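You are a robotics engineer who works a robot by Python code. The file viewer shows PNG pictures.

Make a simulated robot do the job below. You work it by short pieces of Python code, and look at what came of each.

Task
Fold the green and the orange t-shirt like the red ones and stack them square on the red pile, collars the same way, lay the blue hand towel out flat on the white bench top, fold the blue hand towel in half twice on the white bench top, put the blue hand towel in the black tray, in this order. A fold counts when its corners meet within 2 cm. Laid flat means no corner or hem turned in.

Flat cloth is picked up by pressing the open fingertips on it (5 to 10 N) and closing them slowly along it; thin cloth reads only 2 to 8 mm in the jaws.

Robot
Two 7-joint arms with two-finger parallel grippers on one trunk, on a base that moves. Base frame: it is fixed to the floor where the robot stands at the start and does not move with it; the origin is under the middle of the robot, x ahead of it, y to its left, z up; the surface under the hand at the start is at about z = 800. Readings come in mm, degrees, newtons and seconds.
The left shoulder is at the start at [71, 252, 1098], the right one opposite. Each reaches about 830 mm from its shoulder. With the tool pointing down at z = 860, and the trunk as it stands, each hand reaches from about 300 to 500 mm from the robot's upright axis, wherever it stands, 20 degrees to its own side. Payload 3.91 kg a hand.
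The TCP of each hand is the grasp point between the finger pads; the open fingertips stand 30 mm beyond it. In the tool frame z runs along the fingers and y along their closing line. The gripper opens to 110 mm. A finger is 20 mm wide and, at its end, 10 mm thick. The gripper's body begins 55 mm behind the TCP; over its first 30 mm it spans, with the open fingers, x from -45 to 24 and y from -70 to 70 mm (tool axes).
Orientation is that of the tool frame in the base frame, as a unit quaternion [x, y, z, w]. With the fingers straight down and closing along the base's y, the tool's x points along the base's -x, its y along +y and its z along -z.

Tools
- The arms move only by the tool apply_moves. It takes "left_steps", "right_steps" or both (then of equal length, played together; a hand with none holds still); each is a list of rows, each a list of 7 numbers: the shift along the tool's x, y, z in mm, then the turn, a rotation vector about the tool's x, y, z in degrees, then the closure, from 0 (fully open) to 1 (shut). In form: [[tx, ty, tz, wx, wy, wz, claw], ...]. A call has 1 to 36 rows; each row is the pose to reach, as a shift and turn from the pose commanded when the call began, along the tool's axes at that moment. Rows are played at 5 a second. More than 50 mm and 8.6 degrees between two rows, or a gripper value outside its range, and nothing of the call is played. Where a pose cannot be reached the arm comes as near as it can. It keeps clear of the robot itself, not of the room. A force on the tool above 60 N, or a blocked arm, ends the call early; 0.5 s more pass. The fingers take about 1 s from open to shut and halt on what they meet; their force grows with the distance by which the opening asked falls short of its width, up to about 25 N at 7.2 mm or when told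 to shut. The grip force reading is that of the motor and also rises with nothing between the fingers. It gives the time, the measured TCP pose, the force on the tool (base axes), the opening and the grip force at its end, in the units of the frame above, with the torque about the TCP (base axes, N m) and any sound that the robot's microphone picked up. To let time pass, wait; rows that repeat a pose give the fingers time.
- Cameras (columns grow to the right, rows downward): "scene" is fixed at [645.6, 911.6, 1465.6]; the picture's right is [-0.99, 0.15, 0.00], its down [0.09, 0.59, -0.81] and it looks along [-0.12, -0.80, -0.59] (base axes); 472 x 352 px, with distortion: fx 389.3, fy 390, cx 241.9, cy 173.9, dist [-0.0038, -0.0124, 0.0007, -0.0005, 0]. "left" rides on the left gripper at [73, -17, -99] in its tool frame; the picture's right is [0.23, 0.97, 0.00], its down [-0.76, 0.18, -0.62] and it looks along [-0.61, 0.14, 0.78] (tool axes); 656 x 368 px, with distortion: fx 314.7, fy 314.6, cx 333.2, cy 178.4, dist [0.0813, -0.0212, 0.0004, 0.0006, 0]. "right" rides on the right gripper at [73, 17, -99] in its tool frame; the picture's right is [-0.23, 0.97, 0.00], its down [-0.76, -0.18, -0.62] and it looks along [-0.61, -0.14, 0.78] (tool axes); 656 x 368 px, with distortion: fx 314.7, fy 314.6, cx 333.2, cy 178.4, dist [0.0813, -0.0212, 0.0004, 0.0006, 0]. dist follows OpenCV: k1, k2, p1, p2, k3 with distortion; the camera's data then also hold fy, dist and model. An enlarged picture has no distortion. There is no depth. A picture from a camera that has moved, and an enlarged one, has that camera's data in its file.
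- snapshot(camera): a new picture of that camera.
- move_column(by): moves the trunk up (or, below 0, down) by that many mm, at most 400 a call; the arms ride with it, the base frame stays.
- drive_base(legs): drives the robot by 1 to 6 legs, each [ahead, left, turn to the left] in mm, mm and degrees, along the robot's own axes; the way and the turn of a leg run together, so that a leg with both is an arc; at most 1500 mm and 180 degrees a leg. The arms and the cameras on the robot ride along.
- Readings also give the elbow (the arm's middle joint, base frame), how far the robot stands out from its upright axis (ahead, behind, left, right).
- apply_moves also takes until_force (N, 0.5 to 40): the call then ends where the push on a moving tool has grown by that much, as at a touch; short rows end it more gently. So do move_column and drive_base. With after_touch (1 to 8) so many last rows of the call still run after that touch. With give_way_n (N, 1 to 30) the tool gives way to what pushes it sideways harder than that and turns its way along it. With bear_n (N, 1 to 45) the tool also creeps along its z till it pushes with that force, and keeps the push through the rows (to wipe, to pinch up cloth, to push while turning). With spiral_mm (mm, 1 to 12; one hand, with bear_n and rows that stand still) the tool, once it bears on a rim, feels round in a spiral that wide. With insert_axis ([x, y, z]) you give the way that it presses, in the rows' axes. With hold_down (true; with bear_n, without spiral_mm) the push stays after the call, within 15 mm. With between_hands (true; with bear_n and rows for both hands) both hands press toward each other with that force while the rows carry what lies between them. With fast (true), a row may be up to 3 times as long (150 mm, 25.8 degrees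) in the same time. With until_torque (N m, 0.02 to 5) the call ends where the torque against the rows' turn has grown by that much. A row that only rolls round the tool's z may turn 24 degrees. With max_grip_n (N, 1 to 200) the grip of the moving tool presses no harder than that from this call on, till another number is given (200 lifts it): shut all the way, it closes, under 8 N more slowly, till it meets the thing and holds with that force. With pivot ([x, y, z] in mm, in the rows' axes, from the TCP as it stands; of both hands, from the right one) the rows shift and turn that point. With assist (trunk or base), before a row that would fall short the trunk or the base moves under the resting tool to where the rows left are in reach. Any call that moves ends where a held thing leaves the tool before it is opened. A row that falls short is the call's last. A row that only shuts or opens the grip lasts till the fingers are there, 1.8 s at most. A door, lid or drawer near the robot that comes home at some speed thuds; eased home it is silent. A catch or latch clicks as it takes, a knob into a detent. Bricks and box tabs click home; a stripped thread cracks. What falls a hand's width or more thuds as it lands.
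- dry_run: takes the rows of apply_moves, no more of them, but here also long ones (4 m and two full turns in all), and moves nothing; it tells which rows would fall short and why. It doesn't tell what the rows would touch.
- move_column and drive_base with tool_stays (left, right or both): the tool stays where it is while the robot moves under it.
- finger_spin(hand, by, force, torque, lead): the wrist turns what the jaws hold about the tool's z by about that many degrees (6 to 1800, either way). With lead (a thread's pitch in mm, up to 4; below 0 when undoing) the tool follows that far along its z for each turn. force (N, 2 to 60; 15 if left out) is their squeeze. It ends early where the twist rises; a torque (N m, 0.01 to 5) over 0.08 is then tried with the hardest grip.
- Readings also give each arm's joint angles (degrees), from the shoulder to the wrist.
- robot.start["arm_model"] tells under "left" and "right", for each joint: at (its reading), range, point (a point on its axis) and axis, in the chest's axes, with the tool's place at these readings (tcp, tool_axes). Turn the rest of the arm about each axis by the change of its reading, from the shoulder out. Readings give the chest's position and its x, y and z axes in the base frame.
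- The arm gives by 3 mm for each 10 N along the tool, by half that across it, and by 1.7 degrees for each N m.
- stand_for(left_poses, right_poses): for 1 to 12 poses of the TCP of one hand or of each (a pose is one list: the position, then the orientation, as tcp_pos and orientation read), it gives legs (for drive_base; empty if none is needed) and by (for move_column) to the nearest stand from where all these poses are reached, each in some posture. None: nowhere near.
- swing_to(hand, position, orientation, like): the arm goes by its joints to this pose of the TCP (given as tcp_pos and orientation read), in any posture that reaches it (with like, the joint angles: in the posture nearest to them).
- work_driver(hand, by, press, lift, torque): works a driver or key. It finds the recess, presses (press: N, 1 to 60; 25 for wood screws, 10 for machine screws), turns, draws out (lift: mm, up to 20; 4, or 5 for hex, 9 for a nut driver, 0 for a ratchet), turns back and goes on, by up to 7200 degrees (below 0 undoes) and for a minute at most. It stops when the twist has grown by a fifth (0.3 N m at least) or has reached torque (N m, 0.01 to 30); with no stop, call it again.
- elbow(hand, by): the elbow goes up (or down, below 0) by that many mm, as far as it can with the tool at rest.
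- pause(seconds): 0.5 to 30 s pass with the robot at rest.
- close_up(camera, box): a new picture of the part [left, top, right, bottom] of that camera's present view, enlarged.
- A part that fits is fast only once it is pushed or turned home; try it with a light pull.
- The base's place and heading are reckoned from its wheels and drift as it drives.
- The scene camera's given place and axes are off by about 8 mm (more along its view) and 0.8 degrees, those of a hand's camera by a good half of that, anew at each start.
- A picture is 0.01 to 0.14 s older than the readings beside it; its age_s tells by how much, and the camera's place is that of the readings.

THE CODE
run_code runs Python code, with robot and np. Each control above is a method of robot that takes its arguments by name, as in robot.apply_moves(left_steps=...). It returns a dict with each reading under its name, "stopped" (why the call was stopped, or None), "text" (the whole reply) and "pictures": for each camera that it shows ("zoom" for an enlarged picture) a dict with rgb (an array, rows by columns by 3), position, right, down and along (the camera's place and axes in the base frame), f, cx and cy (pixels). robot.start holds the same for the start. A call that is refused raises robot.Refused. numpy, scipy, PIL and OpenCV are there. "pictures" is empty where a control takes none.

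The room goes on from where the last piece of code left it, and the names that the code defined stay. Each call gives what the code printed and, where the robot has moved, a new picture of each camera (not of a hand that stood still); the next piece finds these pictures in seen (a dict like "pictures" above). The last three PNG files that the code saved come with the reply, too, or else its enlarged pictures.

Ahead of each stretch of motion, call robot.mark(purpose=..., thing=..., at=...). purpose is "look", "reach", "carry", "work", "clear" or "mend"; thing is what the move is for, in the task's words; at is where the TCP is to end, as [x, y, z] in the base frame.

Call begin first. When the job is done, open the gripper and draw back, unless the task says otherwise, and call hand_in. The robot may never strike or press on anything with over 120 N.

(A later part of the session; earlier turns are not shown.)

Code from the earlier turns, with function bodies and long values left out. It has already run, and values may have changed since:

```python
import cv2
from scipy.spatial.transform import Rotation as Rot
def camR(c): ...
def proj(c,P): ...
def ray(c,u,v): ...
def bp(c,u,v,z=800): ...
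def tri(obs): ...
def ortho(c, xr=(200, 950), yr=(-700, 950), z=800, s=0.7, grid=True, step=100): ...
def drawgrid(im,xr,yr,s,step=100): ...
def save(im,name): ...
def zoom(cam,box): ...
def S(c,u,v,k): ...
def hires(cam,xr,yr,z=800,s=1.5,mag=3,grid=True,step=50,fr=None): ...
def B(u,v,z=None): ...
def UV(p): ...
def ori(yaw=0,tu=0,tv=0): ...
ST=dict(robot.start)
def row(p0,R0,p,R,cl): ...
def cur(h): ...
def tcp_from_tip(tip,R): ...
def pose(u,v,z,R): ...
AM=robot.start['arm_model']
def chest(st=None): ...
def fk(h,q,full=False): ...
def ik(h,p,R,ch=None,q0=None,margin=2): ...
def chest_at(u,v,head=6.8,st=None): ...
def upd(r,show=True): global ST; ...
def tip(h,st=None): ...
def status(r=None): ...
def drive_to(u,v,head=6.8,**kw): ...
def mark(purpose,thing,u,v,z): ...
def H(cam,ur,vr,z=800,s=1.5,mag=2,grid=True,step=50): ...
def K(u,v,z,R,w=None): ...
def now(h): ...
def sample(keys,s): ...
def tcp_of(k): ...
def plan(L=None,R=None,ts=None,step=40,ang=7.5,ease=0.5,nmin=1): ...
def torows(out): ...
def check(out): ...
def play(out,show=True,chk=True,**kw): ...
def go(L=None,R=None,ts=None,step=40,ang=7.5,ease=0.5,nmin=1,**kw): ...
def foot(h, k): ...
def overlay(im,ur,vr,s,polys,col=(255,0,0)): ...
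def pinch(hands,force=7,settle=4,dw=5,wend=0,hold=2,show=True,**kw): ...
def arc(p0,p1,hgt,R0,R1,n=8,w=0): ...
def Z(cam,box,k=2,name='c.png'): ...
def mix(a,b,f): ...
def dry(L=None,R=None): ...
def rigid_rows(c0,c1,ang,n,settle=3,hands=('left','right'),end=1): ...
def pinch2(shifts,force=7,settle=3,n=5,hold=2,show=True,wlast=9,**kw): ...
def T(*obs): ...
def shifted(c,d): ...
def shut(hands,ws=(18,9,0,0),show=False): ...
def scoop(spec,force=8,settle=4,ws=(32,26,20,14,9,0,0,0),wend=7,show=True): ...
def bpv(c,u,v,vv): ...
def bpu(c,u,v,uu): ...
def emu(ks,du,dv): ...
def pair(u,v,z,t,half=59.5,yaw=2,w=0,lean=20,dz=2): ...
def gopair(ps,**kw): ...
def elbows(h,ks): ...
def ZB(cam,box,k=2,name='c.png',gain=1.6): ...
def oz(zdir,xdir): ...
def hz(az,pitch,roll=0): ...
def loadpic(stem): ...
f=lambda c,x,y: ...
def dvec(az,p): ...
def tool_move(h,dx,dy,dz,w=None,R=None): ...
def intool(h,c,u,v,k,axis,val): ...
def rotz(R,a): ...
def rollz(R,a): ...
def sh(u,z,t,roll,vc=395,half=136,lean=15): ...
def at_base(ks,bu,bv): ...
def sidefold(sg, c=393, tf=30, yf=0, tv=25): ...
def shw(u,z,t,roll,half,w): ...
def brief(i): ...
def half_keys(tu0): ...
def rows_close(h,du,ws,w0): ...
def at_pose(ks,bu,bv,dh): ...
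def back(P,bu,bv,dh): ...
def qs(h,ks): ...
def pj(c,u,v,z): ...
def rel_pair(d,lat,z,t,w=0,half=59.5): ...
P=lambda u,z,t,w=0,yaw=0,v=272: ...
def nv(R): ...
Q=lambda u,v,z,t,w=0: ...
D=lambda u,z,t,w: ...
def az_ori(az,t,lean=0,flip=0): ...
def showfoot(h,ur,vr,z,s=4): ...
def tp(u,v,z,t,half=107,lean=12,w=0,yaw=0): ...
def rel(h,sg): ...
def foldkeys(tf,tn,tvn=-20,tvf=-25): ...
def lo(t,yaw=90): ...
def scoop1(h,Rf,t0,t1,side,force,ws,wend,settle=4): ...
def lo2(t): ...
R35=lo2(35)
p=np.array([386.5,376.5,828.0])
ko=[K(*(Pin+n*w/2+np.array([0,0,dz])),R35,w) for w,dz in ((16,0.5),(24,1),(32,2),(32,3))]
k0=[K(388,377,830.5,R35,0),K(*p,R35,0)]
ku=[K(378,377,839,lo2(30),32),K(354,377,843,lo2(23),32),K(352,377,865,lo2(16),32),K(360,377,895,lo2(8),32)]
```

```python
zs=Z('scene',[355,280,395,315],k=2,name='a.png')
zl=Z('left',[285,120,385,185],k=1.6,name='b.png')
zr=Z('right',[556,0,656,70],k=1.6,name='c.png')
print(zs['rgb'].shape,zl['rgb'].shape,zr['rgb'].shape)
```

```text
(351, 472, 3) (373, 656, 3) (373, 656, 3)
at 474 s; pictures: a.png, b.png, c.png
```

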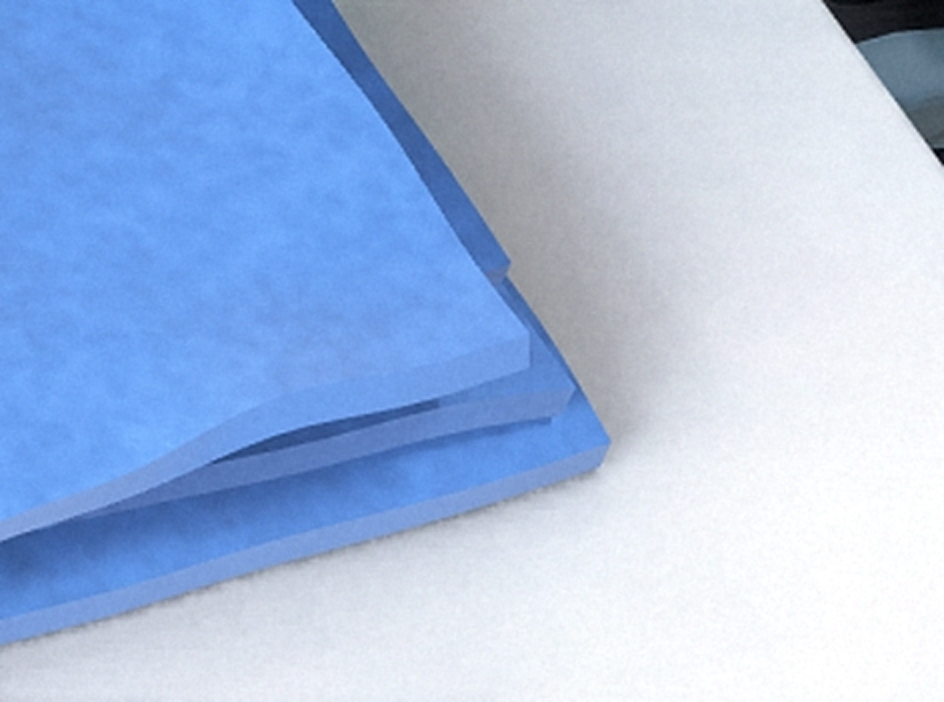

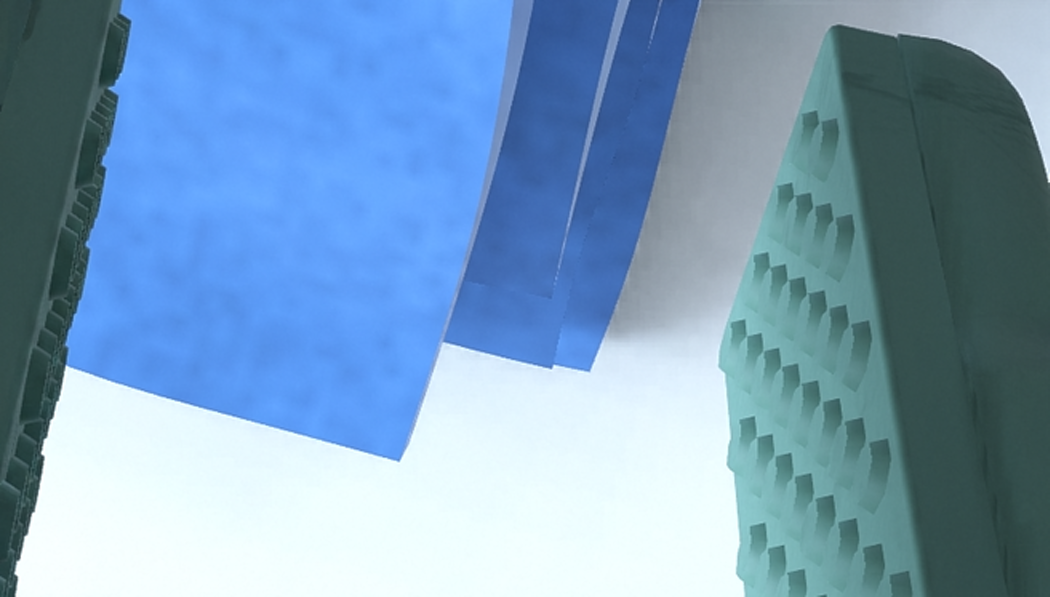

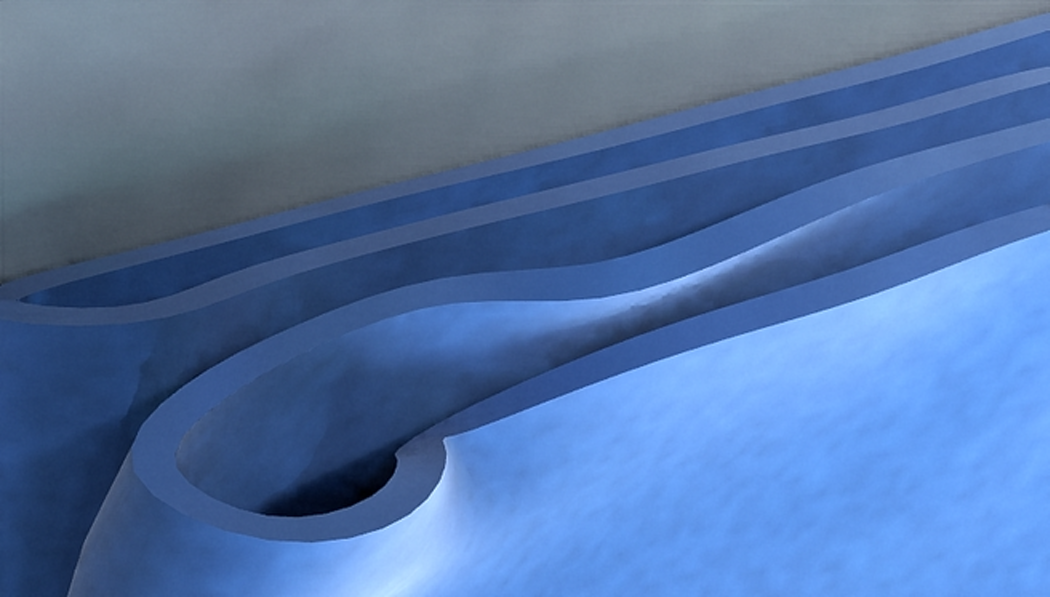

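```python
cs={'L1':((610,441),(590,372)),'L2':((573,388),(552,368)),'L3':((510,265),(552,298)),'L4':((527,334),(400,461))}
PC={}
for k,(a,b) in cs.items():
    P,e=T((zs,*a,2),(zl,*b,1.6)); PC[k]=P; print(k,P,e)
ks_=list(PC)
for i in range(4):
    for j in range(i+1,4): print(ks_[i],ks_[j],np.round(np.linalg.norm(PC[ks_[i]]-PC[ks_[j]]),1),np.round(np.linalg.norm((PC[ks_[i]]-PC[ks_[j]])[:2]),1))
zr2=Z('right',[556,10,656,80],k=1.6,name='a.png')
zs2=Z('scene',[325,238,370,272],k=2,name='b.png')
save(cv2.resize(robot.snapshot(camera='left')['pictures']['left']['rgb'],None,fx=1.6,fy=1.6),'c.png')
```

```text
L1 [351.4 447.4 804.8] [5.2, 5.2]
L2 [355.  444.4 810.5] [5.2, 5.2]
L3 [357.1 433.6 816.6] [5.1, 5.1]
L4 [365.6 447.2 826.4] [5.2, 5.2]
L1 L2 7.4 4.8
L1 L3 19.1 15.0
L1 L4 25.9 14.2
L2 L3 12.6 11.0
L2 L4 19.3 10.9
L3 L4 18.8 16.0
at 474 s; pictures: a.png, b.png, c.png
```

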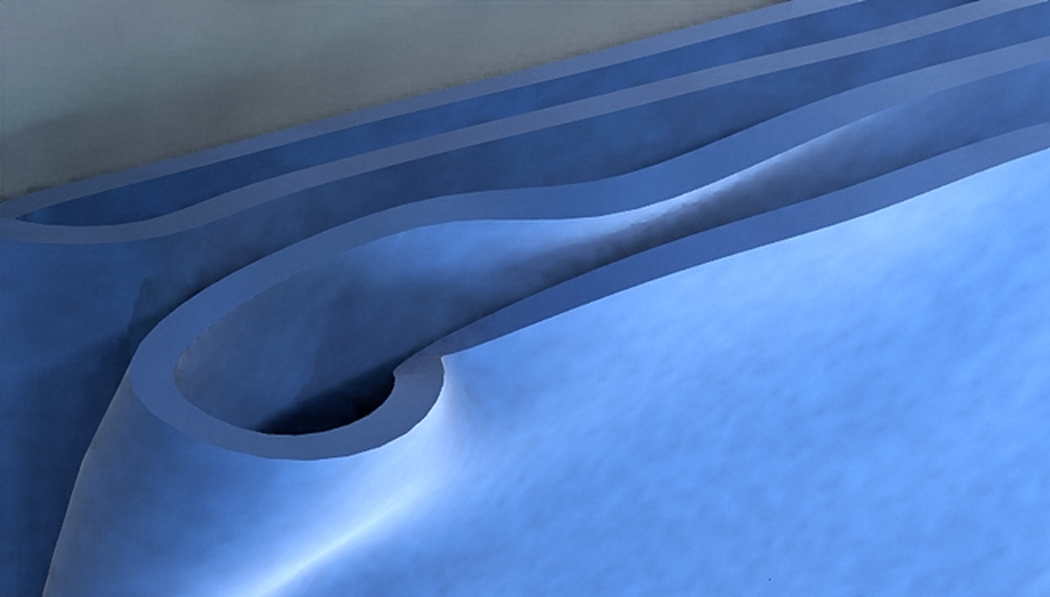

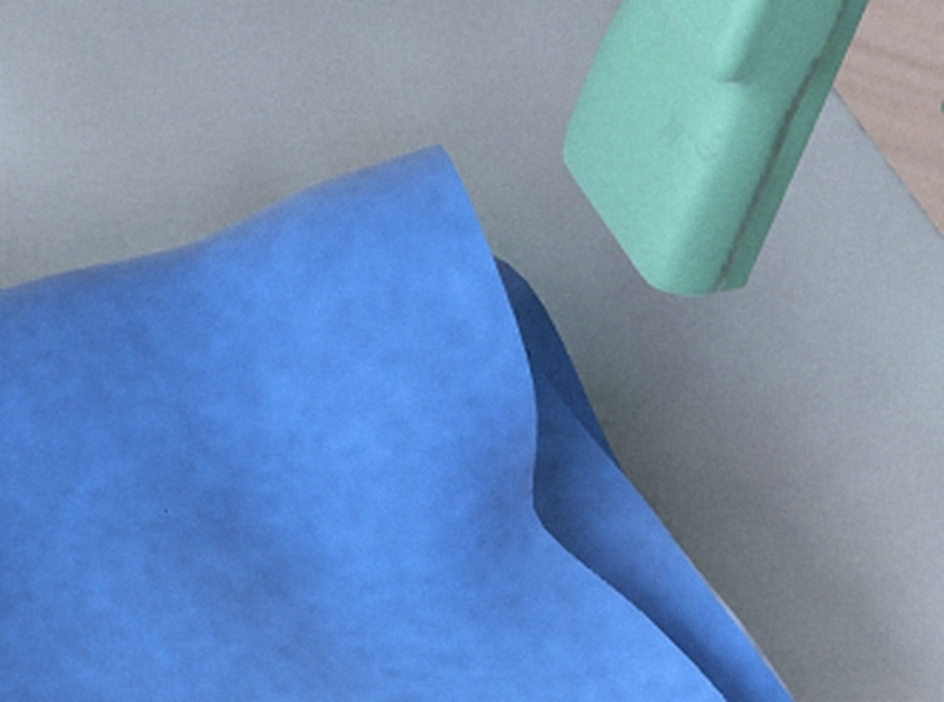

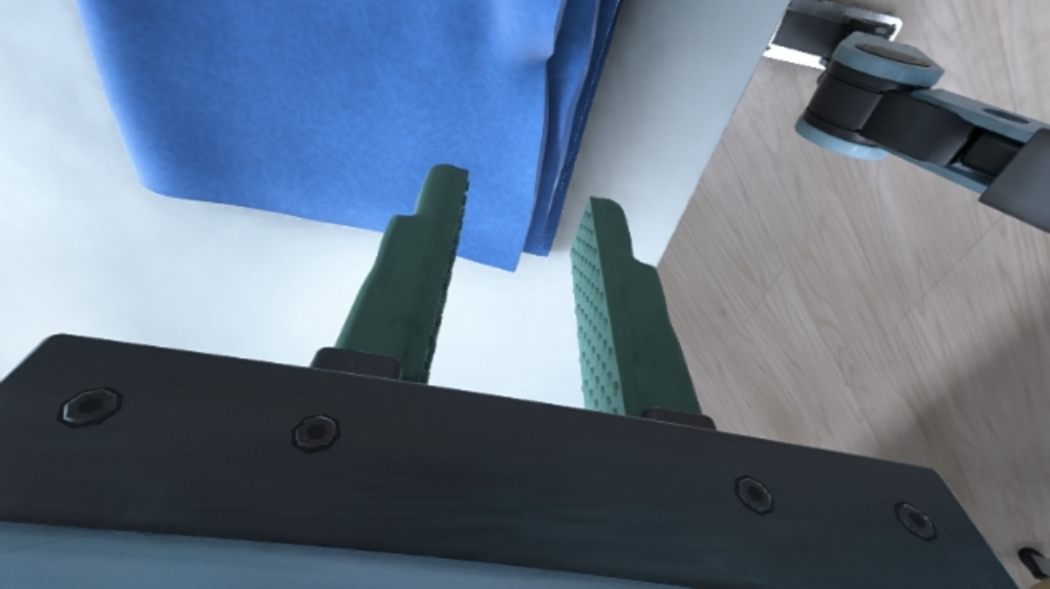

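```python
pl=robot.snapshot(camera='left')['pictures']['left']
print('kink', T((zr2,444,356,1.6),(zs2,535,510,2)), T((zr2,444,356,1.6),(pl,550,57,1.6)), T((zs2,535,510,2),(pl,550,57,1.6)))
for q in [(133,370),(150,405),(200,437),(300,460),(400,430),(180,320)]:
    print(q, T((zr2,*q,1.6),(zs2,440,146,2)))
for q in [(0,225),(0,240)]:
    print('lower', UV(bp(*S(zr2,*q,1.6),z=808)))
print('lower scene',UV(bp(*S(zs2,500,258,2),z=805)))
print(UV(zr2['position']))
im=H('right',(320,580),(280,470),z=820,s=3,mag=3,step=25); save(im,'a.png')
im=H('scene',(320,580),(280,470),z=815,s=3,mag=4,step=25); save(im,'b.png')
im=H('left',(320,580),(280,470),z=822,s=3,mag=2,step=25); save(im,'c.png')
```

```text
kink (array([373.7, 347.6, 815.1]), [1.3, 1.3]) (array([373.8, 354.3, 809.6]), [2.7, 2.7]) (array([374.4, 351.8, 819.8]), [3.5, 3.5])
(133, 370) (array([363.8, 307.1, 824.8]), [2.7, 2.7])
(150, 405) (array([366.3, 308.7, 827.5]), [1.7, 1.7])
(200, 437) (array([369. , 312.2, 831.9]), [1.5, 1.5])
(300, 460) (array([372. , 318.5, 838.6]), [2.8, 2.8])
(400, 430) (array([371.6, 323.6, 842.5]), [6.2, 6.2])
(180, 320) (array([361.6, 309.1, 825.1]), [5.7, 5.7])
lower [348.7 300.6 808. ]
lower [350.4 300.9 808. ]
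lower scene [355.6 306.  805. ]
[ 214.9  130.9 1138.5]
at 474 s; pictures: a.png, b.png, c.png
```

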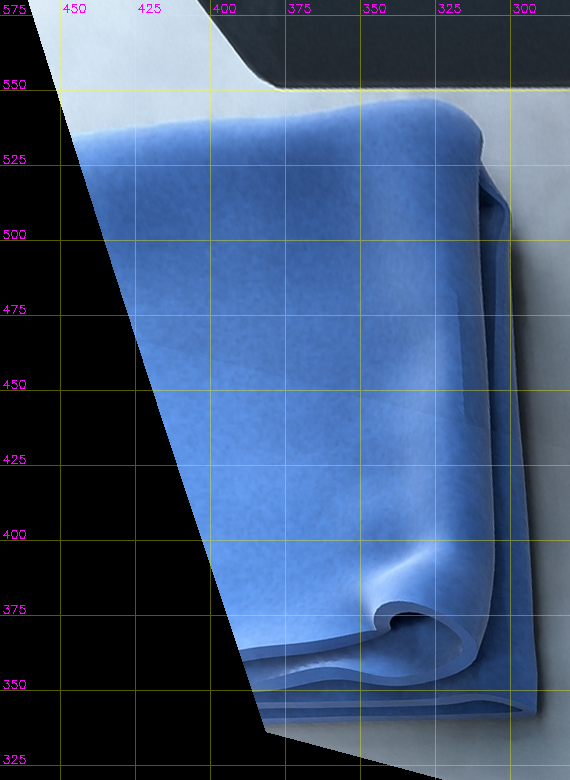

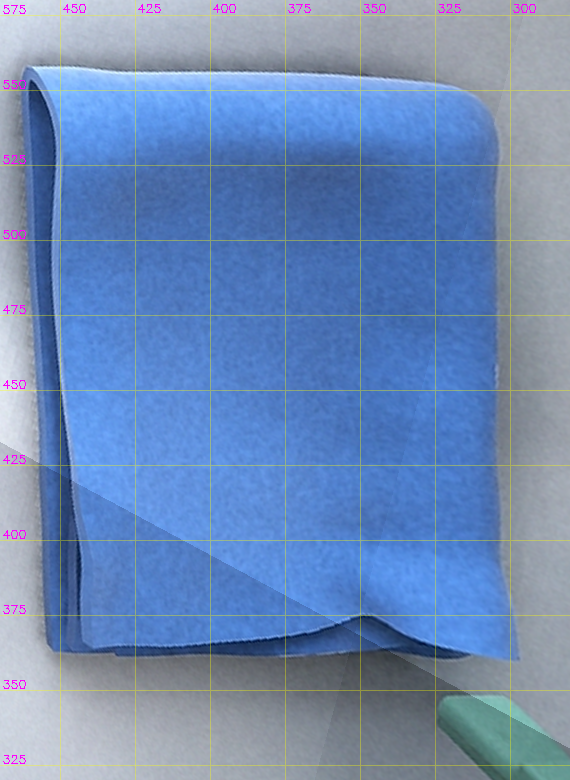

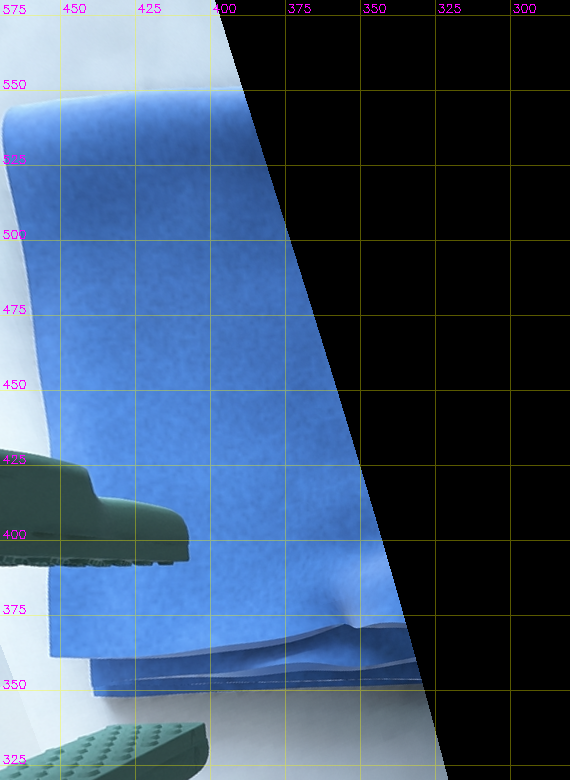

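```python
for h in ('left','right'):
    cp,cR=chest(); J=fk(h,ST[h+'_joint angles'],True)[2]
    print(h,[UV(cp+cR@j).round().tolist() for j in J], tip(h))
am=robot.start['arm_model']['right']
print([ (j['range']) for j in (am['joints'] if 'joints' in am else am) ] if not isinstance(am,dict) or 'joints' in am else am.keys())
print({k:ST[k] for k in ST if 'chest' in k or 'trunk' in k})
```

```text
left [[37.0, 465.0, 1099.0], [37.0, 535.0, 1099.0], [122.0, 587.0, 1103.0], [336.0, 684.0, 1114.0], [354.0, 583.0, 1114.0], [329.0, 376.0, 1112.0], [337.0, 376.0, 1058.0]] [360.6 376.7 894.8]
right [[36.0, 101.0, 1099.0], [36.0, 31.0, 1099.0], [105.0, -40.0, 1111.0], [285.0, -185.0, 1152.0], [305.0, -90.0, 1185.0], [288.0, 113.0, 1230.0], [288.0, 113.0, 1175.0]] [ 288.   112.4 1009.9]
dict_keys(['at', 'range', 'point', 'axis', 'slides', 'tcp', 'tool_axes'])
{'trunk travel left (down, up)': [-363.0, 151.0], 'chest position': [-14.6, 283.3, 1108.8], 'chest axes': [[0.8617, 0.0998, -0.4975], [-0.115, 0.9934, 0.0], [0.4942, 0.0572, 0.8674]]}
at 474 s; pictures: none, as the robot has not moved
```

```python
print(AM['right']['range'], AM['right'].get('slides'))
def pk_ori(a,n,sk,cam):
    a=np.array(a,float); n=np.array(n,float); s=np.cross(n,a); k=np.radians(sk)
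    z=np.cos(k)*a+np.sin(k)*s; x=cam*(-np.sin(k)*a+np.cos(k)*s)
    return oz(z,x)
def clampR(al,pitch,sk,cam):
    """packet axis at azimuth al, pitched down by pitch (over 90: turned over)"""
    A,p=np.radians(al),np.radians(pitch)
    a=[np.cos(A)*np.cos(p),np.sin(A)*np.cos(p),-np.sin(p)]; n=[np.cos(A)*np.sin(p),np.sin(A)*np.sin(p),np.cos(p)]
    return pk_ori(a,n,sk,cam)
def interp(ks,n=6):
    out=[]
    for k0,k1 in zip(ks[:-1],ks[1:]):
        dR=(k0[1].inv()*k1[1]).as_rotvec()
        for i in range(1,n+1):
            f=i/n; out.append((k0[0]*(1-f)+k1[0]*f,k0[1]*Rot.from_rotvec(dR*f),k1[2]))
    return out
def follow(h,ks,q):
    cp,cR=chest(); Q=[];E=[];W=[]
    for k in ks:
        q,e1,e2=ik(h,tcp_of(k),k[1],None,q,margin=0.1); Q.append(q); E.append(e1+e2*5); W.append(UV(cp+cR@fk(h,q,True)[2][3]))
    return np.array(Q),np.array(E),np.array(W)
rg=np.array(AM['right']['range'])
import itertools,time
t0=time.time()
for cam in (1,-1):
  for (bu,bv,dh) in [(-100,280,0),(-160,280,0),(-160,400,0),(-200,400,0),(-120,330,20),(-160,330,20)]:
    for az in (20,35):
        kc=K(288,376,808,clampR(az-20,0,20,cam),50)
        pre=K(288-70*np.cos(np.radians(az)),376-70*np.sin(np.radians(az)),808,kc[1],50)
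        ks=at_pose([pre,kc],bu,bv,dh)
        ks=interp([now('right')]+ks,5)
        Q,E,W=follow('right',ks,ST['right_joint angles'])
        print(cam,(bu,bv,dh),az,'err',E.max().round(1),E[-1].round(1),Q[-6].round(),Q[-1].round(),'elb',back(W[-1:],bu,bv,dh).round()[0])
print(time.time()-t0)
```

```text
[[-66.0, 170.0], [-23.0, 147.0], [-147.0, 147.0], [2.0, 144.0], [-164.0, 164.0], [-115.0, 115.0], [-172.0, 172.0]] [False, False, False, False, False, False, False]
1 (-100, 280, 0) 20 err 129.1 95.5 [ 123.  -23. -138.  126. -164.  115.   58.] [ 123.  -23. -138.  119. -164.  115.   57.] elb [ 270.  179. 1092.]
1 (-100, 280, 0) 35 err 90.0 0.0 [  -6.    2.  -38.  125. -158.    5. -132.] [   3.   -7.  -37.  116. -161.   10. -130.] elb [-157.   92.  796.]
1 (-160, 280, 0) 20 err 91.3 80.0 [ 124.  -23. -141.  122. -164.  115.   60.] [ 126.  -23. -142.  113. -164.  106.   59.] elb [ 211.  178. 1109.]
1 (-160, 280, 0) 35 err 56.7 0.0 [   2.   -2.  -33.  121. -153.   11. -133.] [  13.   -8.  -34.  111. -164.   13. -122.] elb [-159.   97.  779.]
1 (-160, 400, 0) 20 err 99.9 0.0 [  -9.   -2.  -25.  128. -161.    3. -125.] [   3.   -9.  -23.  121. -164.    9. -124.] elb [-214.  213.  795.]
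1 (-160, 400, 0) 35 err 76.3 0.0 [   3.   22.  -26.  130. -160.    6. -104.] [  14.   13.  -29.  122. -160.   12. -106.] elb [-154.   90.  777.]
1 (-200, 400, 0) 20 err 75.9 0.0 [  -2.   -4.  -22.  125. -160.    8. -124.] [   9.  -10.  -20.  116. -162.   12. -124.] elb [-216.  222.  784.]
1 (-200, 400, 0) 35 err 50.3 0.0 [  10.   20.  -26.  126. -155.    9. -106.] [  21.   14.  -29.  117. -161.   13. -101.] elb [-152.   88.  772.]
1 (-120, 330, 20) 20 err 163.2 122.7 [ 133.  -23. -147.  137. -140.  115.   88.] [ 133.  -23. -147.  131. -140.  115.   84.] elb [ 262.  358. 1145.]
1 (-120, 330, 20) 35 err 146.1 0.0 [ -21.    6.  -20.  134. -163.   -6. -119.] [  -8.   -2.  -19.  130. -162.    4. -120.] elb [-147.   76.  820.]
1 (-160, 330, 20) 20 err 132.1 0.0 [ -19.  -14.  -21.  129. -158.   -9. -137.] [  -7.  -21.  -15.  124. -148.    0. -147.] elb [-203.  184.  835.]
1 (-160, 330, 20) 35 err 123.9 0.0 [ -14.    5.  -16.  133. -163.   -0. -114.] [  -1.   -1.  -16.  127. -163.    8. -115.] elb [-153.   84.  800.]
-1 (-100, 280, 0) 20 err 129.1 95.5 [ 123.  -23. -138.  126. -164.  115. -122.] [ 123.  -23. -138.  119. -164.  115. -123.] elb [ 270.  179. 1092.]
-1 (-100, 280, 0) 35 err 155.4 144.3 [ 130.  -23. -138.  135. -164.  115. -121.] [ 133.  -23. -137.  126. -164.  104. -122.] elb [ 267.  179. 1146.]
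-1 (-160, 280, 0) 20 err 91.3 80.0 [ 124.  -23. -141.  122. -164.  115. -120.] [ 126.  -23. -142.  113. -164.  106. -121.] elb [ 211.  178. 1109.]
-1 (-160, 280, 0) 35 err 144.1 138.9 [ 133.  -23. -141.  130. -164.  109. -117.] [ 136.  -23. -141.  119. -164.   96. -119.] elb [ 205.  178. 1158.]
-1 (-160, 400, 0) 20 err 132.2 109.4 [ 130.  -20. -147.  133. -164.  115. -111.] [ 129.  -20. -147.  125. -164.  115. -113.] elb [ 219.  278. 1121.]
-1 (-160, 400, 0) 35 err 189.4 177.6 [ 137.  -23. -147.  141. -164.  115. -108.] [ 138.  -23. -147.  132. -164.  109. -109.] elb [ 204.  296. 1167.]
-1 (-200, 400, 0) 20 err 124.6 119.2 [ 130.  -18. -147.  130. -164.  115. -112.] [ 130.  -18. -147.  121. -164.  109. -114.] elb [ 183.  267. 1130.]
-1 (-200, 400, 0) 35 err 198.5 191.9 [ 137.  -23. -147.  138. -164.  115. -108.] [ 139.  -22. -147.  127. -164.  102. -110.] elb [ 164.  291. 1177.]
-1 (-120, 330, 20) 20 err 163.2 122.7 [ 133.  -23. -147.  137. -140.  115.  -92.] [ 133.  -23. -147.  131. -140.  115.  -96.] elb [ 262.  358. 1145.]
-1 (-120, 330, 20) 35 err 189.9 149.6 [ 137.  -23. -147.  144. -150.  115.  -97.] [ 130.  -12. -147.  135. -164.  115. -112.] elb [ 305.  309. 1131.]
-1 (-160, 330, 20) 20 err 144.0 107.3 [ 134.  -23. -147.  136. -138.  115.  -92.] [ 125.   -5. -147.  125. -164.  115. -114.] elb [ 288.  275. 1101.]
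-1 (-160, 330, 20) 35 err 186.0 150.4 [ 139.  -23. -147.  143. -148.  115.  -96.] [ 130.   -9. -147.  132. -164.  115. -113.] elb [ 274.  297. 1130.]
3.0491209030151367
at 474 s; pictures: none, as the robot has not moved
```

```python
def at_pose2(ks,bu,bv,dh): return at_pose(ks,bu,bv,dh)
def shortdry(h,ks):
    t=dry(**{('L' if h=='left' else 'R'):ks}); return t
cam=-1
for (bu,bv,dh,vc,al,sk) in [(-150,330,0,270,15,20),(-150,400,0,300,10,20),(-120,400,0,270,15,20),(-180,400,0,330,10,20)]:
    az=al+sk; d=np.array([np.cos(np.radians(az)),np.sin(np.radians(az)),0])
    Rc=clampR(al,0,sk,cam); pc=np.array([288,vc,808.])
    R0=now('right')[1]
    mid=K(bu+400,bv-300,950,R0*Rot.from_rotvec((R0.inv()*Rc).as_rotvec()*0.45),50)
    ks=[mid,K(*(pc-80*d+[0,0,20]),Rc,50),K(*pc,Rc,50),K(*(pc+[40,0,120]),clampR(al,35,sk,cam),0),K(*(pc+[90,0,240]),clampR(al-10,75,sk,cam),0),K(bu+520,bv-180,1090,clampR(-85,90,sk,cam),0)]
    ke=at_pose(ks,bu,bv,dh)
    print((bu,bv,dh,vc,al,sk),np.degrees((R0.inv()*Rc).magnitude()).round(), dry(R=ke))
    Q,E,W=follow('right',interp([now('right')]+ke,5),ST['right_joint angles'])
    print(np.c_[Q[4::5].round(),E[4::5].round(),back(W[4::5],bu,bv,dh).round()].astype(int))
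```

```text
(-150, 330, 0, 270, 15, 20) 142.0 right hand would fall short: row 1, 2, 3, 4, 5, 6 (row 1: joint 4 at its end (1 is at the shoulder); short by 109.0 mm and 44.0 degrees; another posture of the arm reaches the last pose; with assist the robot looks for a place from which the rows are in reach)
[[  99   78  -62  144 -124   83 -160   99   15 -238 1078]
 [ 127   38 -116  144 -164   69 -172  304  199 -102 1119]
 [ 125   33 -114  141 -164   71 -172  282  214  -78 1114]
 [ 132   46 -115  140 -158   51 -171    0  167 -140 1139]
 [ 170   26 -129  123  -90   34 -172  145  134  -41 1325]
 [ 149   42  -92  107  -81   91 -120    0  152 -122 1228]]
(-150, 400, 0, 300, 10, 20) 139.0 right hand would fall short: row 1, 2, 3, 4, 5, 6 (row 1: joint 4 at its end (1 is at the shoulder); short by 108.0 mm and 43.0 degrees; another posture of the arm reaches the last pose; with assist the robot looks for a place from which the rows are in reach)
[[ 101   74  -64  144 -125   89 -157   98   36 -161 1074]
 [ 127   43 -117  144 -164   68 -172  316  180  -59 1118]
 [ 126   39 -115  144 -164   74 -172  287  194  -39 1114]
 [ 133   53 -116  143 -159   52 -171    0  141  -97 1135]
 [ 166   34 -123  124  -90   45 -172  138  135  -12 1296]
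 [ 146   42  -88  107  -83   93 -120    0  158  -52 1217]]
(-120, 400, 0, 270, 15, 20) 142.0 right hand would fall short: row 1, 2, 3, 4, 5, 6 (row 1: joint 4 at its end (1 is at the shoulder); short by 109.0 mm and 44.0 degrees; another posture of the arm reaches the last pose; with assist the robot looks for a place from which the rows are in reach)
[[  99   78  -62  144 -124   83 -160   99   45 -168 1078]
 [ -35  119   45  144 -164   38 -172  345  121 -130 1156]
 [ -49  133   60  144 -164   60 -172  307  195  -74 1131]
 [ -32  122   45  144 -164   37 -170   21  130 -121 1172]
 [  -1  147   39  133  -95   28 -172  154  117  -14 1336]
 [ -38  138   97  107  -85   96 -119    0  195  -51 1204]]
(-180, 400, 0, 330, 10, 20) 139.0 right hand would fall short: row 1, 2, 3, 4, 5, 6 (row 1: joint 4 at its end (1 is at the shoulder); short by 108.0 mm and 43.0 degrees; another posture of the arm reaches the last pose; with assist the robot looks for a place from which the rows are in reach)
[[ 101   74  -64  144 -125   89 -157   98    6 -161 1074]
 [ 125   38 -114  144 -164   75 -172  289  169  -32 1113]
 [ 124   34 -114  136 -164   71 -172  273  183  -10 1110]
 [ 131   46 -113  136 -157   52 -171    0  140  -67 1135]
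 [ 163   28 -122  118  -90   43 -172  142  123   16 1297]
 [ 152   42  -96  107  -80   88 -120    0  117  -51 1239]]
at 474 s; pictures: scene
```

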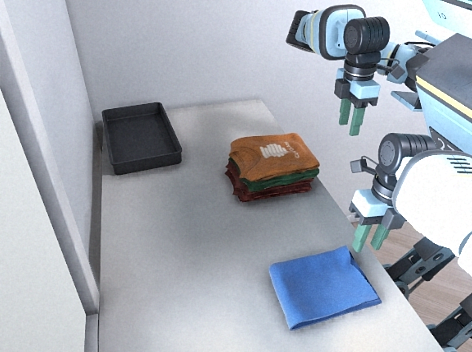

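```python
rng=np.random.default_rng(0)
def allsol(h,k,n=40):
    rgs=np.array(AM[h]['range']); cp,cR=chest(); S_=[]
    for i in range(n):
        q0=rgs[:,0]+(rgs[:,1]-rgs[:,0])*rng.uniform(.05,.95,7)
        q,e1,e2=ik(h,tcp_of(k),k[1],None,q0,margin=4)
        if e1<1 and e2<.5 and not any(np.abs(q-s).max()<22 for s in S_): S_.append(q)
    S_.sort(key=lambda q:(np.sign(q[5]),q[0]))
    return S_
def showsol(h,k,bp_,n=40):
    cp,cR=chest(); ke=at_pose([k],*bp_)[0]
    for q in allsol(h,ke,n):
        J=fk(h,q,True)[2]; e=back(np.array([UV(cp+cR@J[3]),UV(cp+cR@J[5])]),*bp_).round()
        print('   ',q.round().astype(int),'elbow',e[0],'wrist',e[1])
for cam in (1,-1):
    print('clamp cam',cam); showsol('right',K(288,300,808,clampR(10,0,20,cam),50),(-170,400,0))
    print('hang'); showsol('right',K(400,260,1050,clampR(0,80,20,cam),50),(-170,400,0))
    print('tray end'); showsol('right',K(780,-350,835,clampR(-85,110,20,cam),50),(110,20,0))
```

```text
clamp cam 1
    [  5 -12   0 124  68 -38  14] elbow [-209.  222.  791.] wrist [ 98. 190. 808.]
    [ 15  27 -28 124 -31 -10 136] elbow [-154.   11.  801.] wrist [ 97. 190. 808.]
    [ 20  35 -37 124 -57 -17 168] elbow [-122.  -27.  817.] wrist [ 97. 190. 808.]
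    [  63   52  -89  124  -67  -51 -161] elbow [ 26. -93. 909.] wrist [ 97. 190. 808.]
    [   5  -12    0  124 -112   37 -166] elbow [-209.  219.  791.] wrist [ 97. 190. 808.]
    [   8   12  -15  124 -128   14 -135] elbow [-193.   88.  784.] wrist [ 97. 190. 808.]
    [  11   20  -21  124 -160    9  -99] elbow [-176.   47.  791.] wrist [ 97. 190. 808.]
    [ 14  26 -26 124 160   9 -56] elbow [-160.   19.  798.] wrist [ 97. 190. 808.]
    [ 34  46 -55 124 113  31   6] elbow [-63. -70. 852.] wrist [ 98. 190. 808.]
    [ 53  51 -77 124 112  45  15] elbow [ -2. -90. 890.] wrist [ 98. 190. 808.]
    [  87   48 -118  124  116   66   27] elbow [ 96. -80. 958.] wrist [ 98. 190. 808.]
hang
    [-26 143  66  92 123 -67 135] elbow [ 140.  -27. 1249.] wrist [ 364.  185. 1254.]
    [ 106   27  -40   92   80 -111  144] elbow [ 203.   18. 1050.] wrist [ 364.  185. 1254.]
    [136  40 -87  92 107 -81 142] elbow [ 164.  -38. 1178.] wrist [ 364.  185. 1254.]
    [-26 143  66  92 -57  67 -45] elbow [ 140.  -27. 1249.] wrist [ 364.  185. 1254.]
    [113  32 -51  92 -93 103 -35] elbow [ 194.   -7. 1081.] wrist [ 364.  185. 1254.]
    [141  40 -93  92 -69  78 -39] elbow [ 159.  -38. 1195.] wrist [ 364.  185. 1254.]
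    [ 166   31 -132   92  -41   58  -54] elbow [ 121.    0. 1299.] wrist [ 364.  185. 1254.]
tray end
    [-40 139  34  66 153 -42 168] elbow [ 434. -436. 1165.] wrist [ 711. -427. 1029.]
    [  80   16   13   66   27 -104  168] elbow [ 442. -327.  916.] wrist [ 711. -427. 1029.]
    [  85    4   34   66    1 -108  153] elbow [ 466. -267.  930.] wrist [ 711. -427. 1029.]
    [  99   -8   66   66  -34 -102  133] elbow [ 497. -208.  993.] wrist [ 711. -427. 1029.]
    [116 -11  97  66 -63 -89 121] elbow [ 512. -195. 1074.] wrist [ 711. -427. 1029.]
    [128  -7 119  66 -82 -76 117] elbow [ 513. -214. 1132.] wrist [ 711. -427. 1029.]
    [-55 130  68  66 -59  53   3] elbow [ 415. -466. 1107.] wrist [ 711. -427. 1029.]
    [-37 143  24  66 -14  40 -19] elbow [ 442. -420. 1181.] wrist [ 711. -427. 1029.]
    [  79   28   -8   66 -131   96   -1] elbow [ 423. -384.  929.] wrist [ 711. -427. 1029.]
    [ 91  47 -50  66 -98  76   8] elbow [ 405. -455.  999.] wrist [ 711. -427. 1029.]
    [107  51 -81  66 -79  64   8] elbow [ 407. -470. 1054.] wrist [ 711. -427. 1029.]
    [113 -11  91  66 122  91 -57] elbow [ 511. -194. 1059.] wrist [ 711. -427. 1029.]
    [ 139   43 -143   66  -31   43  -10] elbow [ 432. -441. 1159.] wrist [ 711. -427. 1029.]
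    [139   2 143  66  75  61 -62] elbow [ 502. -260. 1183.] wrist [ 711. -427. 1029.]
clamp cam -1
    [   6    2   -9  124   64  -23 -153] elbow [-206.  142.  782.] wrist [ 97. 190. 808.]
    [  10   17  -19  124   37  -11 -118] elbow [-183.   64.  788.] wrist [ 98. 190. 808.]
    [ 12  22 -23 124   7  -8 -85] elbow [-171.   38.  793.] wrist [ 97. 190. 808.]
    [ 14  26 -26 124 -21  -9 -54] elbow [-159.   18.  798.] wrist [ 97. 190. 808.]
    [ 21  36 -37 124 -58 -17 -11] elbow [-120.  -28.  818.] wrist [ 97. 190. 808.]
    [ 61  52 -86 124 -67 -49  18] elbow [ 19. -93. 904.] wrist [ 97. 190. 808.]
    [  88   48 -118  124  -63  -66   27] elbow [ 97. -79. 959.] wrist [ 97. 190. 808.]
    [   5  -19    4  124 -112   45   10] elbow [-204.  258.  800.] wrist [ 97. 190. 808.]
    [  11   20  -21  124 -160    9   81] elbow [-176.   48.  791.] wrist [ 97. 190. 808.]
    [ 15  28 -28 124 148  10 137] elbow [-153.   10.  801.] wrist [ 97. 190. 808.]
    [  51   51  -75  124  112   44 -165] elbow [ -7. -89. 887.] wrist [ 97. 190. 808.]
    [  85   49 -115  124  116   65 -154] elbow [ 90. -82. 953.] wrist [ 97. 190. 808.]
hang
    [-26 143  67  92 123 -67 -45] elbow [ 140.  -27. 1249.] wrist [ 364.  185. 1254.]
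    [119  36 -61  92  93 -96 -35] elbow [ 186.  -21. 1108.] wrist [ 364.  185. 1254.]
    [135  40 -85  92 106 -82 -38] elbow [ 166.  -38. 1173.] wrist [ 364.  185. 1254.]
    [-26 143  66  92 -57  67 135] elbow [ 140.  -27. 1249.] wrist [ 364.  185. 1254.]
    [112  32 -50  92 -93 104 145] elbow [ 195.   -4. 1077.] wrist [ 364.  185. 1254.]
    [133  39 -82  92 -76  84 143] elbow [ 169.  -37. 1164.] wrist [ 364.  185. 1254.]
tray end
    [-62 129  80  66 112 -57   5] elbow [ 411. -470. 1086.] wrist [ 711. -427. 1029.]
    [-46 134  49  66 136 -46  -4] elbow [ 424. -454. 1139.] wrist [ 711. -427. 1029.]
    [  79   24    1   66   41 -100   -5] elbow [ 430. -362.  921.] wrist [ 711. -427. 1029.]
    [ 86  42 -37  65  73 -82   7] elbow [ 408. -440.  976.] wrist [ 711. -427. 1029.]
    [ 97  49 -62  65  89 -71   8] elbow [ 405. -463. 1021.] wrist [ 711. -427. 1029.]
    [116  51 -97  65 110 -58   6] elbow [ 410. -471. 1080.] wrist [ 711. -427. 1029.]
    [-37 143  24  66 -14  40 160] elbow [ 442. -419. 1181.] wrist [ 711. -427. 1029.]
    [ 95  -6  58  66 154 105 138] elbow [ 491. -218.  975.] wrist [ 711. -427. 1029.]
    [113 -11  91  66 123  92 123] elbow [ 510. -194. 1057.] wrist [ 711. -427. 1029.]
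    [131  -5 126  66  92  72 117] elbow [ 511. -224. 1148.] wrist [ 711. -427. 1029.]
at 474 s; pictures: none, as the robot has not moved
```

```python
def key_of_q(h,q,w=50):
    cp,cR=chest(); P,Rm=fk(h,q); R=Rot.from_matrix(cR@Rm)
    return (UV(cp+cR@P+R.apply([0,0,30.])),R,w)
q_now=np.array(ST['right_joint angles'])
def trial(bu,bv,dh,vc,al,sk,pit,verbose=True):
    az=al+sk; d=np.array([np.cos(np.radians(az)),np.sin(np.radians(az)),0])
    Rc=clampR(al,pit,sk,1); pc=np.array([288,vc,807.])
    pre=K(*(pc-65*d+[0,0,8]),Rc,60)
    e=at_pose([pre],bu,bv,dh)[0]
    qp,e1,e2=ik('right',tcp_of(e),e[1],None,[12,15,-20,126,-125,25,-135],margin=4)
    js=[key_of_q('right',q_now+(qp-q_now)*f) for f in (.2,.4,.6,.8)]
    rest=[pre,K(*pc,Rc,50),K(*(pc+[40,10,110]),clampR(al,42,sk,1),0),K(*(pc+[90,20,230]),clampR(al,78,sk,1),0),K(bu+540,bv-130,1080,clampR(-35,90,sk,1),0)]
    tr=[K(780,-170,1050,clampR(-85,90,sk,1),0),K(785,-250,930,clampR(-85,100,sk,1),0),K(790,-345,835,clampR(-85,108,sk,1),0)]
    ke=js+at_pose(rest,bu,bv,dh)+at_pose(tr,115,60,0)
    print((bu,bv,dh,vc,al,sk,pit),qp.round(),e1,dry(R=ke))
    if verbose:
        print(back(np.array([k[0] for k in js]),bu,bv,dh).round().tolist())
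        Q,E,W=follow('right',interp([now('right')]+ke,4),q_now)
        print(np.c_[Q[3::4].round(),E[3::4].round()].astype(int))
trial(-160,340,0,240,15,22,10)
trial(-180,340,0,240,15,22,10,False)
trial(-170,380,0,240,10,22,10,False)
trial(-170,340,0,240,15,22,0,False)
```

```text
(-160, 340, 0, 240, 15, 22, 10) [  -2.   22.   -6.  137. -124.   27. -126.] 0.0 every row is in reach
[[158.0, 272.0, 967.0], [164.0, 341.0, 960.0], [200.0, 356.0, 953.0], [243.0, 306.0, 904.0]]
[[ 110   43  -66  136  -76   81  -95    0]
 [  88   42  -57  136  -86   61 -102    0]
 [  62   43  -47  136  -98   41 -106    0]
 [  37   45  -37  137 -123   22  -98    0]
 [   1   36  -15  137 -149   16  -95    0]
 [  14   29  -22  129 -154   22  -93    0]
 [  61   34  -31  136 -136   81  -54    0]
 [ 111   29  -53   96  -89   99  -42    0]
 [ 118   34  -54   98  -90  103    9    0]
 [ 124   34  -68   78 -105   96   36    0]
 [ 109   47  -66   79 -101   80   26    0]
 [  99   51  -65   62  -89   68    4    0]]
(-180, 340, 0, 240, 15, 22, 10) [   3.   26.   -9.  135. -130.   24. -117.] 0.0 every row is in reach
(-170, 380, 0, 240, 10, 22, 10) [  -4.   26.   -4.  137. -128.   21. -119.] 0.0 every row is in reach
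(-170, 340, 0, 240, 15, 22, 0) [  -1.   21.   -7.  130.  -92.   19. -164.] 0.0 every row is in reach
at 474 s; pictures: scene
```

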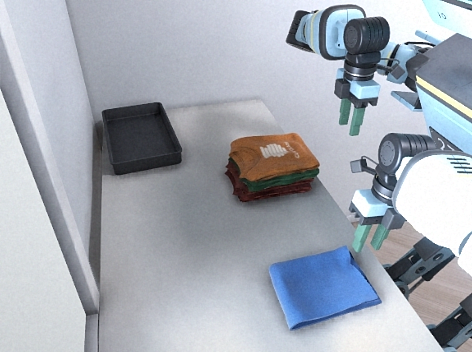

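```python
mark('work','blue hand towel',374,316,851)
Rp=lo2(0)
ks=[K(378,338,868,lo2(2),16),K(379,327,846,Rp,14),K(374,317,827,Rp,14)]
print(qs('left',ks))
go(L=ks,ts=[0,1,1.7,3],step=14,ang=4)
zs=Z('scene',[255,230,395,340],k=2.4,name='a.png')
zr=Z('right',[500,0,656,200],k=2,name='b.png')
```

```text
[[119.  25. -92. 117. -93.  89.   4.]
 [117.  23. -93. 114. -94.  88.   3.]
 [116.  21. -95. 113. -96.  86.   5.]]
t 476.7 stopped None base [-34.6 279.6] 6.7 chest z 1109.3
  left tip [373.9 317.5 826.5] dir [0.0, 0.01, -1.0] w 13.6 gf 0.1 F [0.5, 0.3, 0.4] q [115.3, 20.8, -94.7, 113.0, -96.5, 86.2, 4.8]
  right tip [ 288.   112.4 1009.9] dir [-0.0, -0.0, -1.0] w 43.2 gf 0.1 F [-0.4, 0.1, -0.1] q [129.5, 45.0, -71.0, 136.1, -66.1, 102.6, -84.9]
  > left joints allow a turn about the tool's z of: [170.0, -170.0]
at 477 s; pictures: scene, left, a.png, b.png
```

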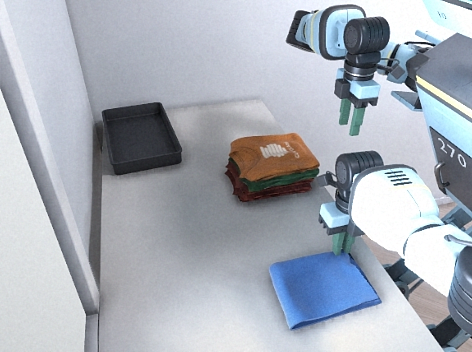

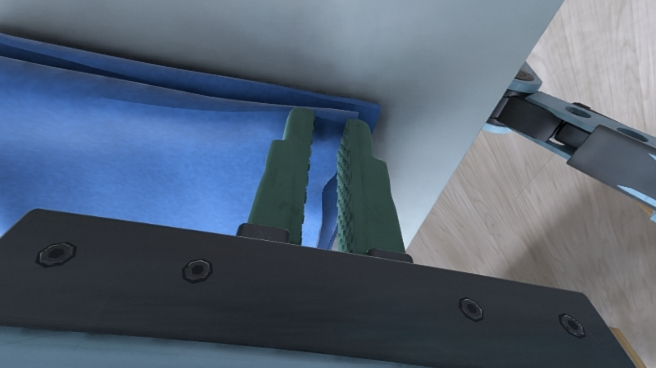

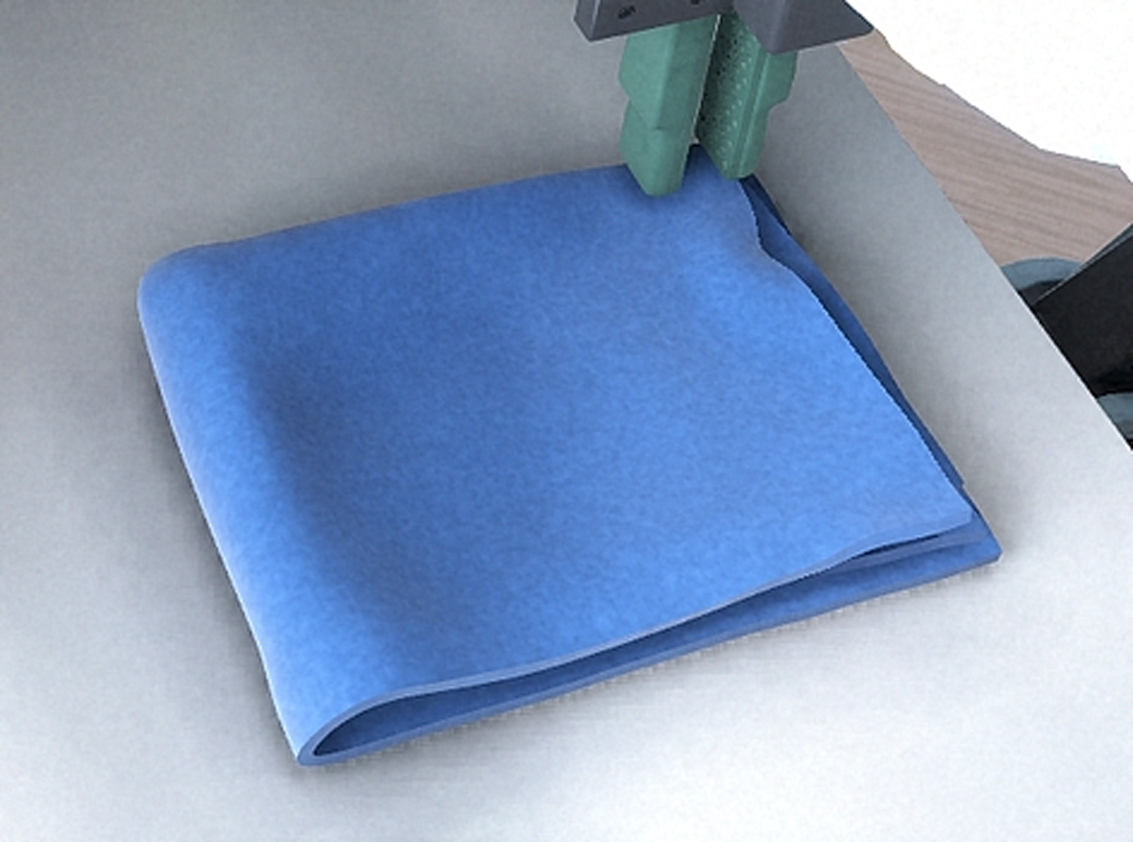

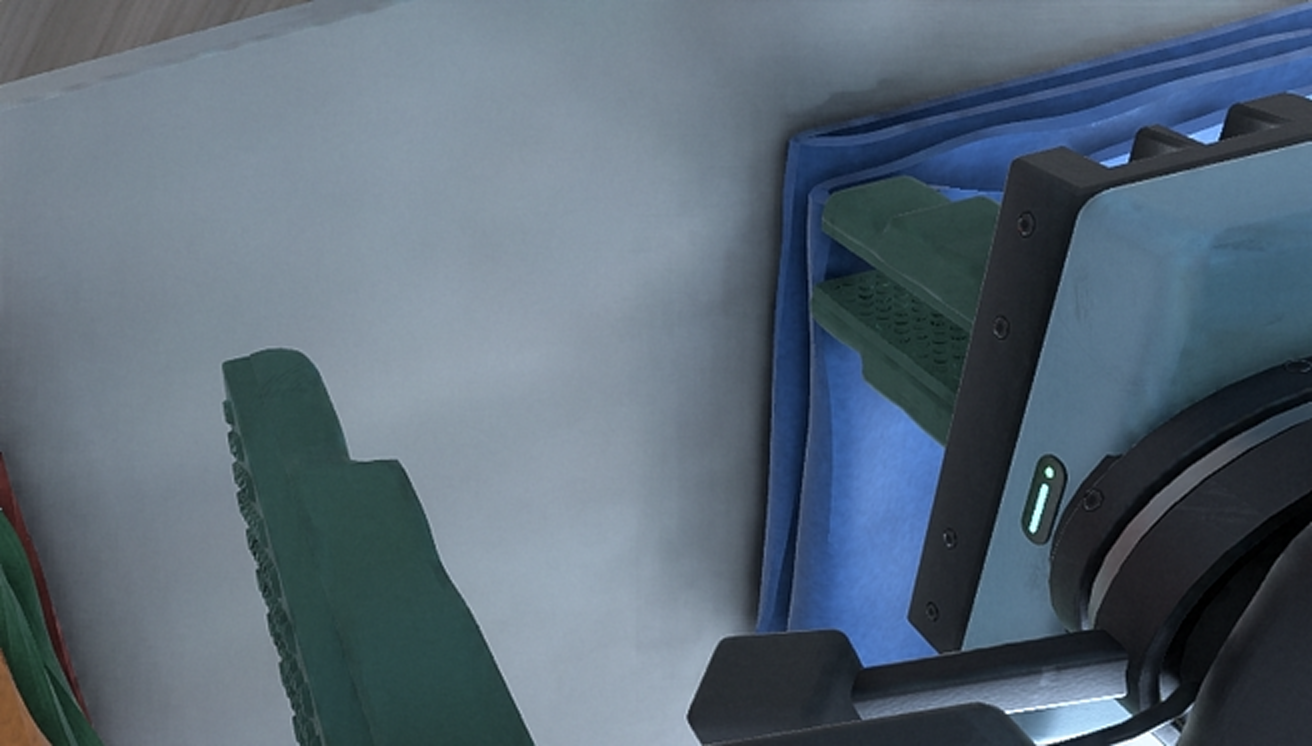

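```python
p,R,w=now('left')
play({'left':[K(*p,R,14)]*4},bear_n=5,chk=False)
mark('clear','blue hand towel',430,370,905)
go(L=[K(375,320,845,Rp,16),K(395,342,868,ori(92,0,-5),45),K(430,370,878,ori(92,0,-12),70)],step=25,ang=5)
zs=Z('scene',[255,230,395,340],k=2.4,name='a.png')
zr=Z('right',[500,0,656,200],k=2,name='b.png')
for bp_ in [(-170,340,0),(-160,350,0)]:
    ks=at_pose([K(445,376,860,ori(92,0,-12),70),K(445,376,820,ori(92,0,-12),70),K(345,255,820,rotz(ori(92,0,-12),13),70)],*bp_)
    print(bp_,qs('left',ks),dry(L=ks))
```

```text
t 477.8 stopped None base [-34.6 279.6] 6.7 chest z 1109.3
  left tip [374.2 317.2 821.8] dir [0.0, 0.01, -1.0] w 13.6 gf 0.2 F [0.6, -0.3, 2.1] q [114.9, 20.7, -95.0, 112.7, -97.1, 85.8, 4.7]
  right tip [ 287.9  112.3 1009.9] dir [-0.0, -0.0, -1.0] w 43.2 gf 0.0 F [-0.4, 0.1, -0.1] q [129.5, 45.0, -71.0, 136.1, -66.1, 102.6, -84.9]
  > left joints allow a turn about the tool's z of: [170.0, -170.0]
t 479.5 stopped None base [-34.6 279.6] 6.7 chest z 1109.3
  left tip [429.6 371.4 876.8] dir [-0.01, -0.21, -0.98] w 70.0 gf 0.1 F [0.1, -0.2, -0.2] q [115.1, 36.3, -85.7, 111.5, -89.5, 81.0, -12.8]
  right tip [ 288.1  112.6 1010. ] dir [-0.0, -0.0, -1.0] w 43.2 gf 0.1 F [-0.4, 0.3, 0.0] q [129.5, 45.0, -71.0, 136.1, -66.1, 102.6, -84.9]
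  > left joints allow a turn about the tool's z of: [160.0, -180.0]
(-170, 340, 0) [[115.  14. -86.  65. -88.  82. -37.]
 [111.  13. -86.  64. -91.  79. -38.]
 [113.   4. -93.  80. -96.  74.   1.]] every row is in reach
(-160, 350, 0) [[115.  13. -87.  68. -88.  81. -34.]
 [111.  13. -87.  67. -91.  78. -35.]
 [114.   3. -93.  81. -96.  74.   3.]] every row is in reach
at 480 s; pictures: scene, left, a.png, b.png
```

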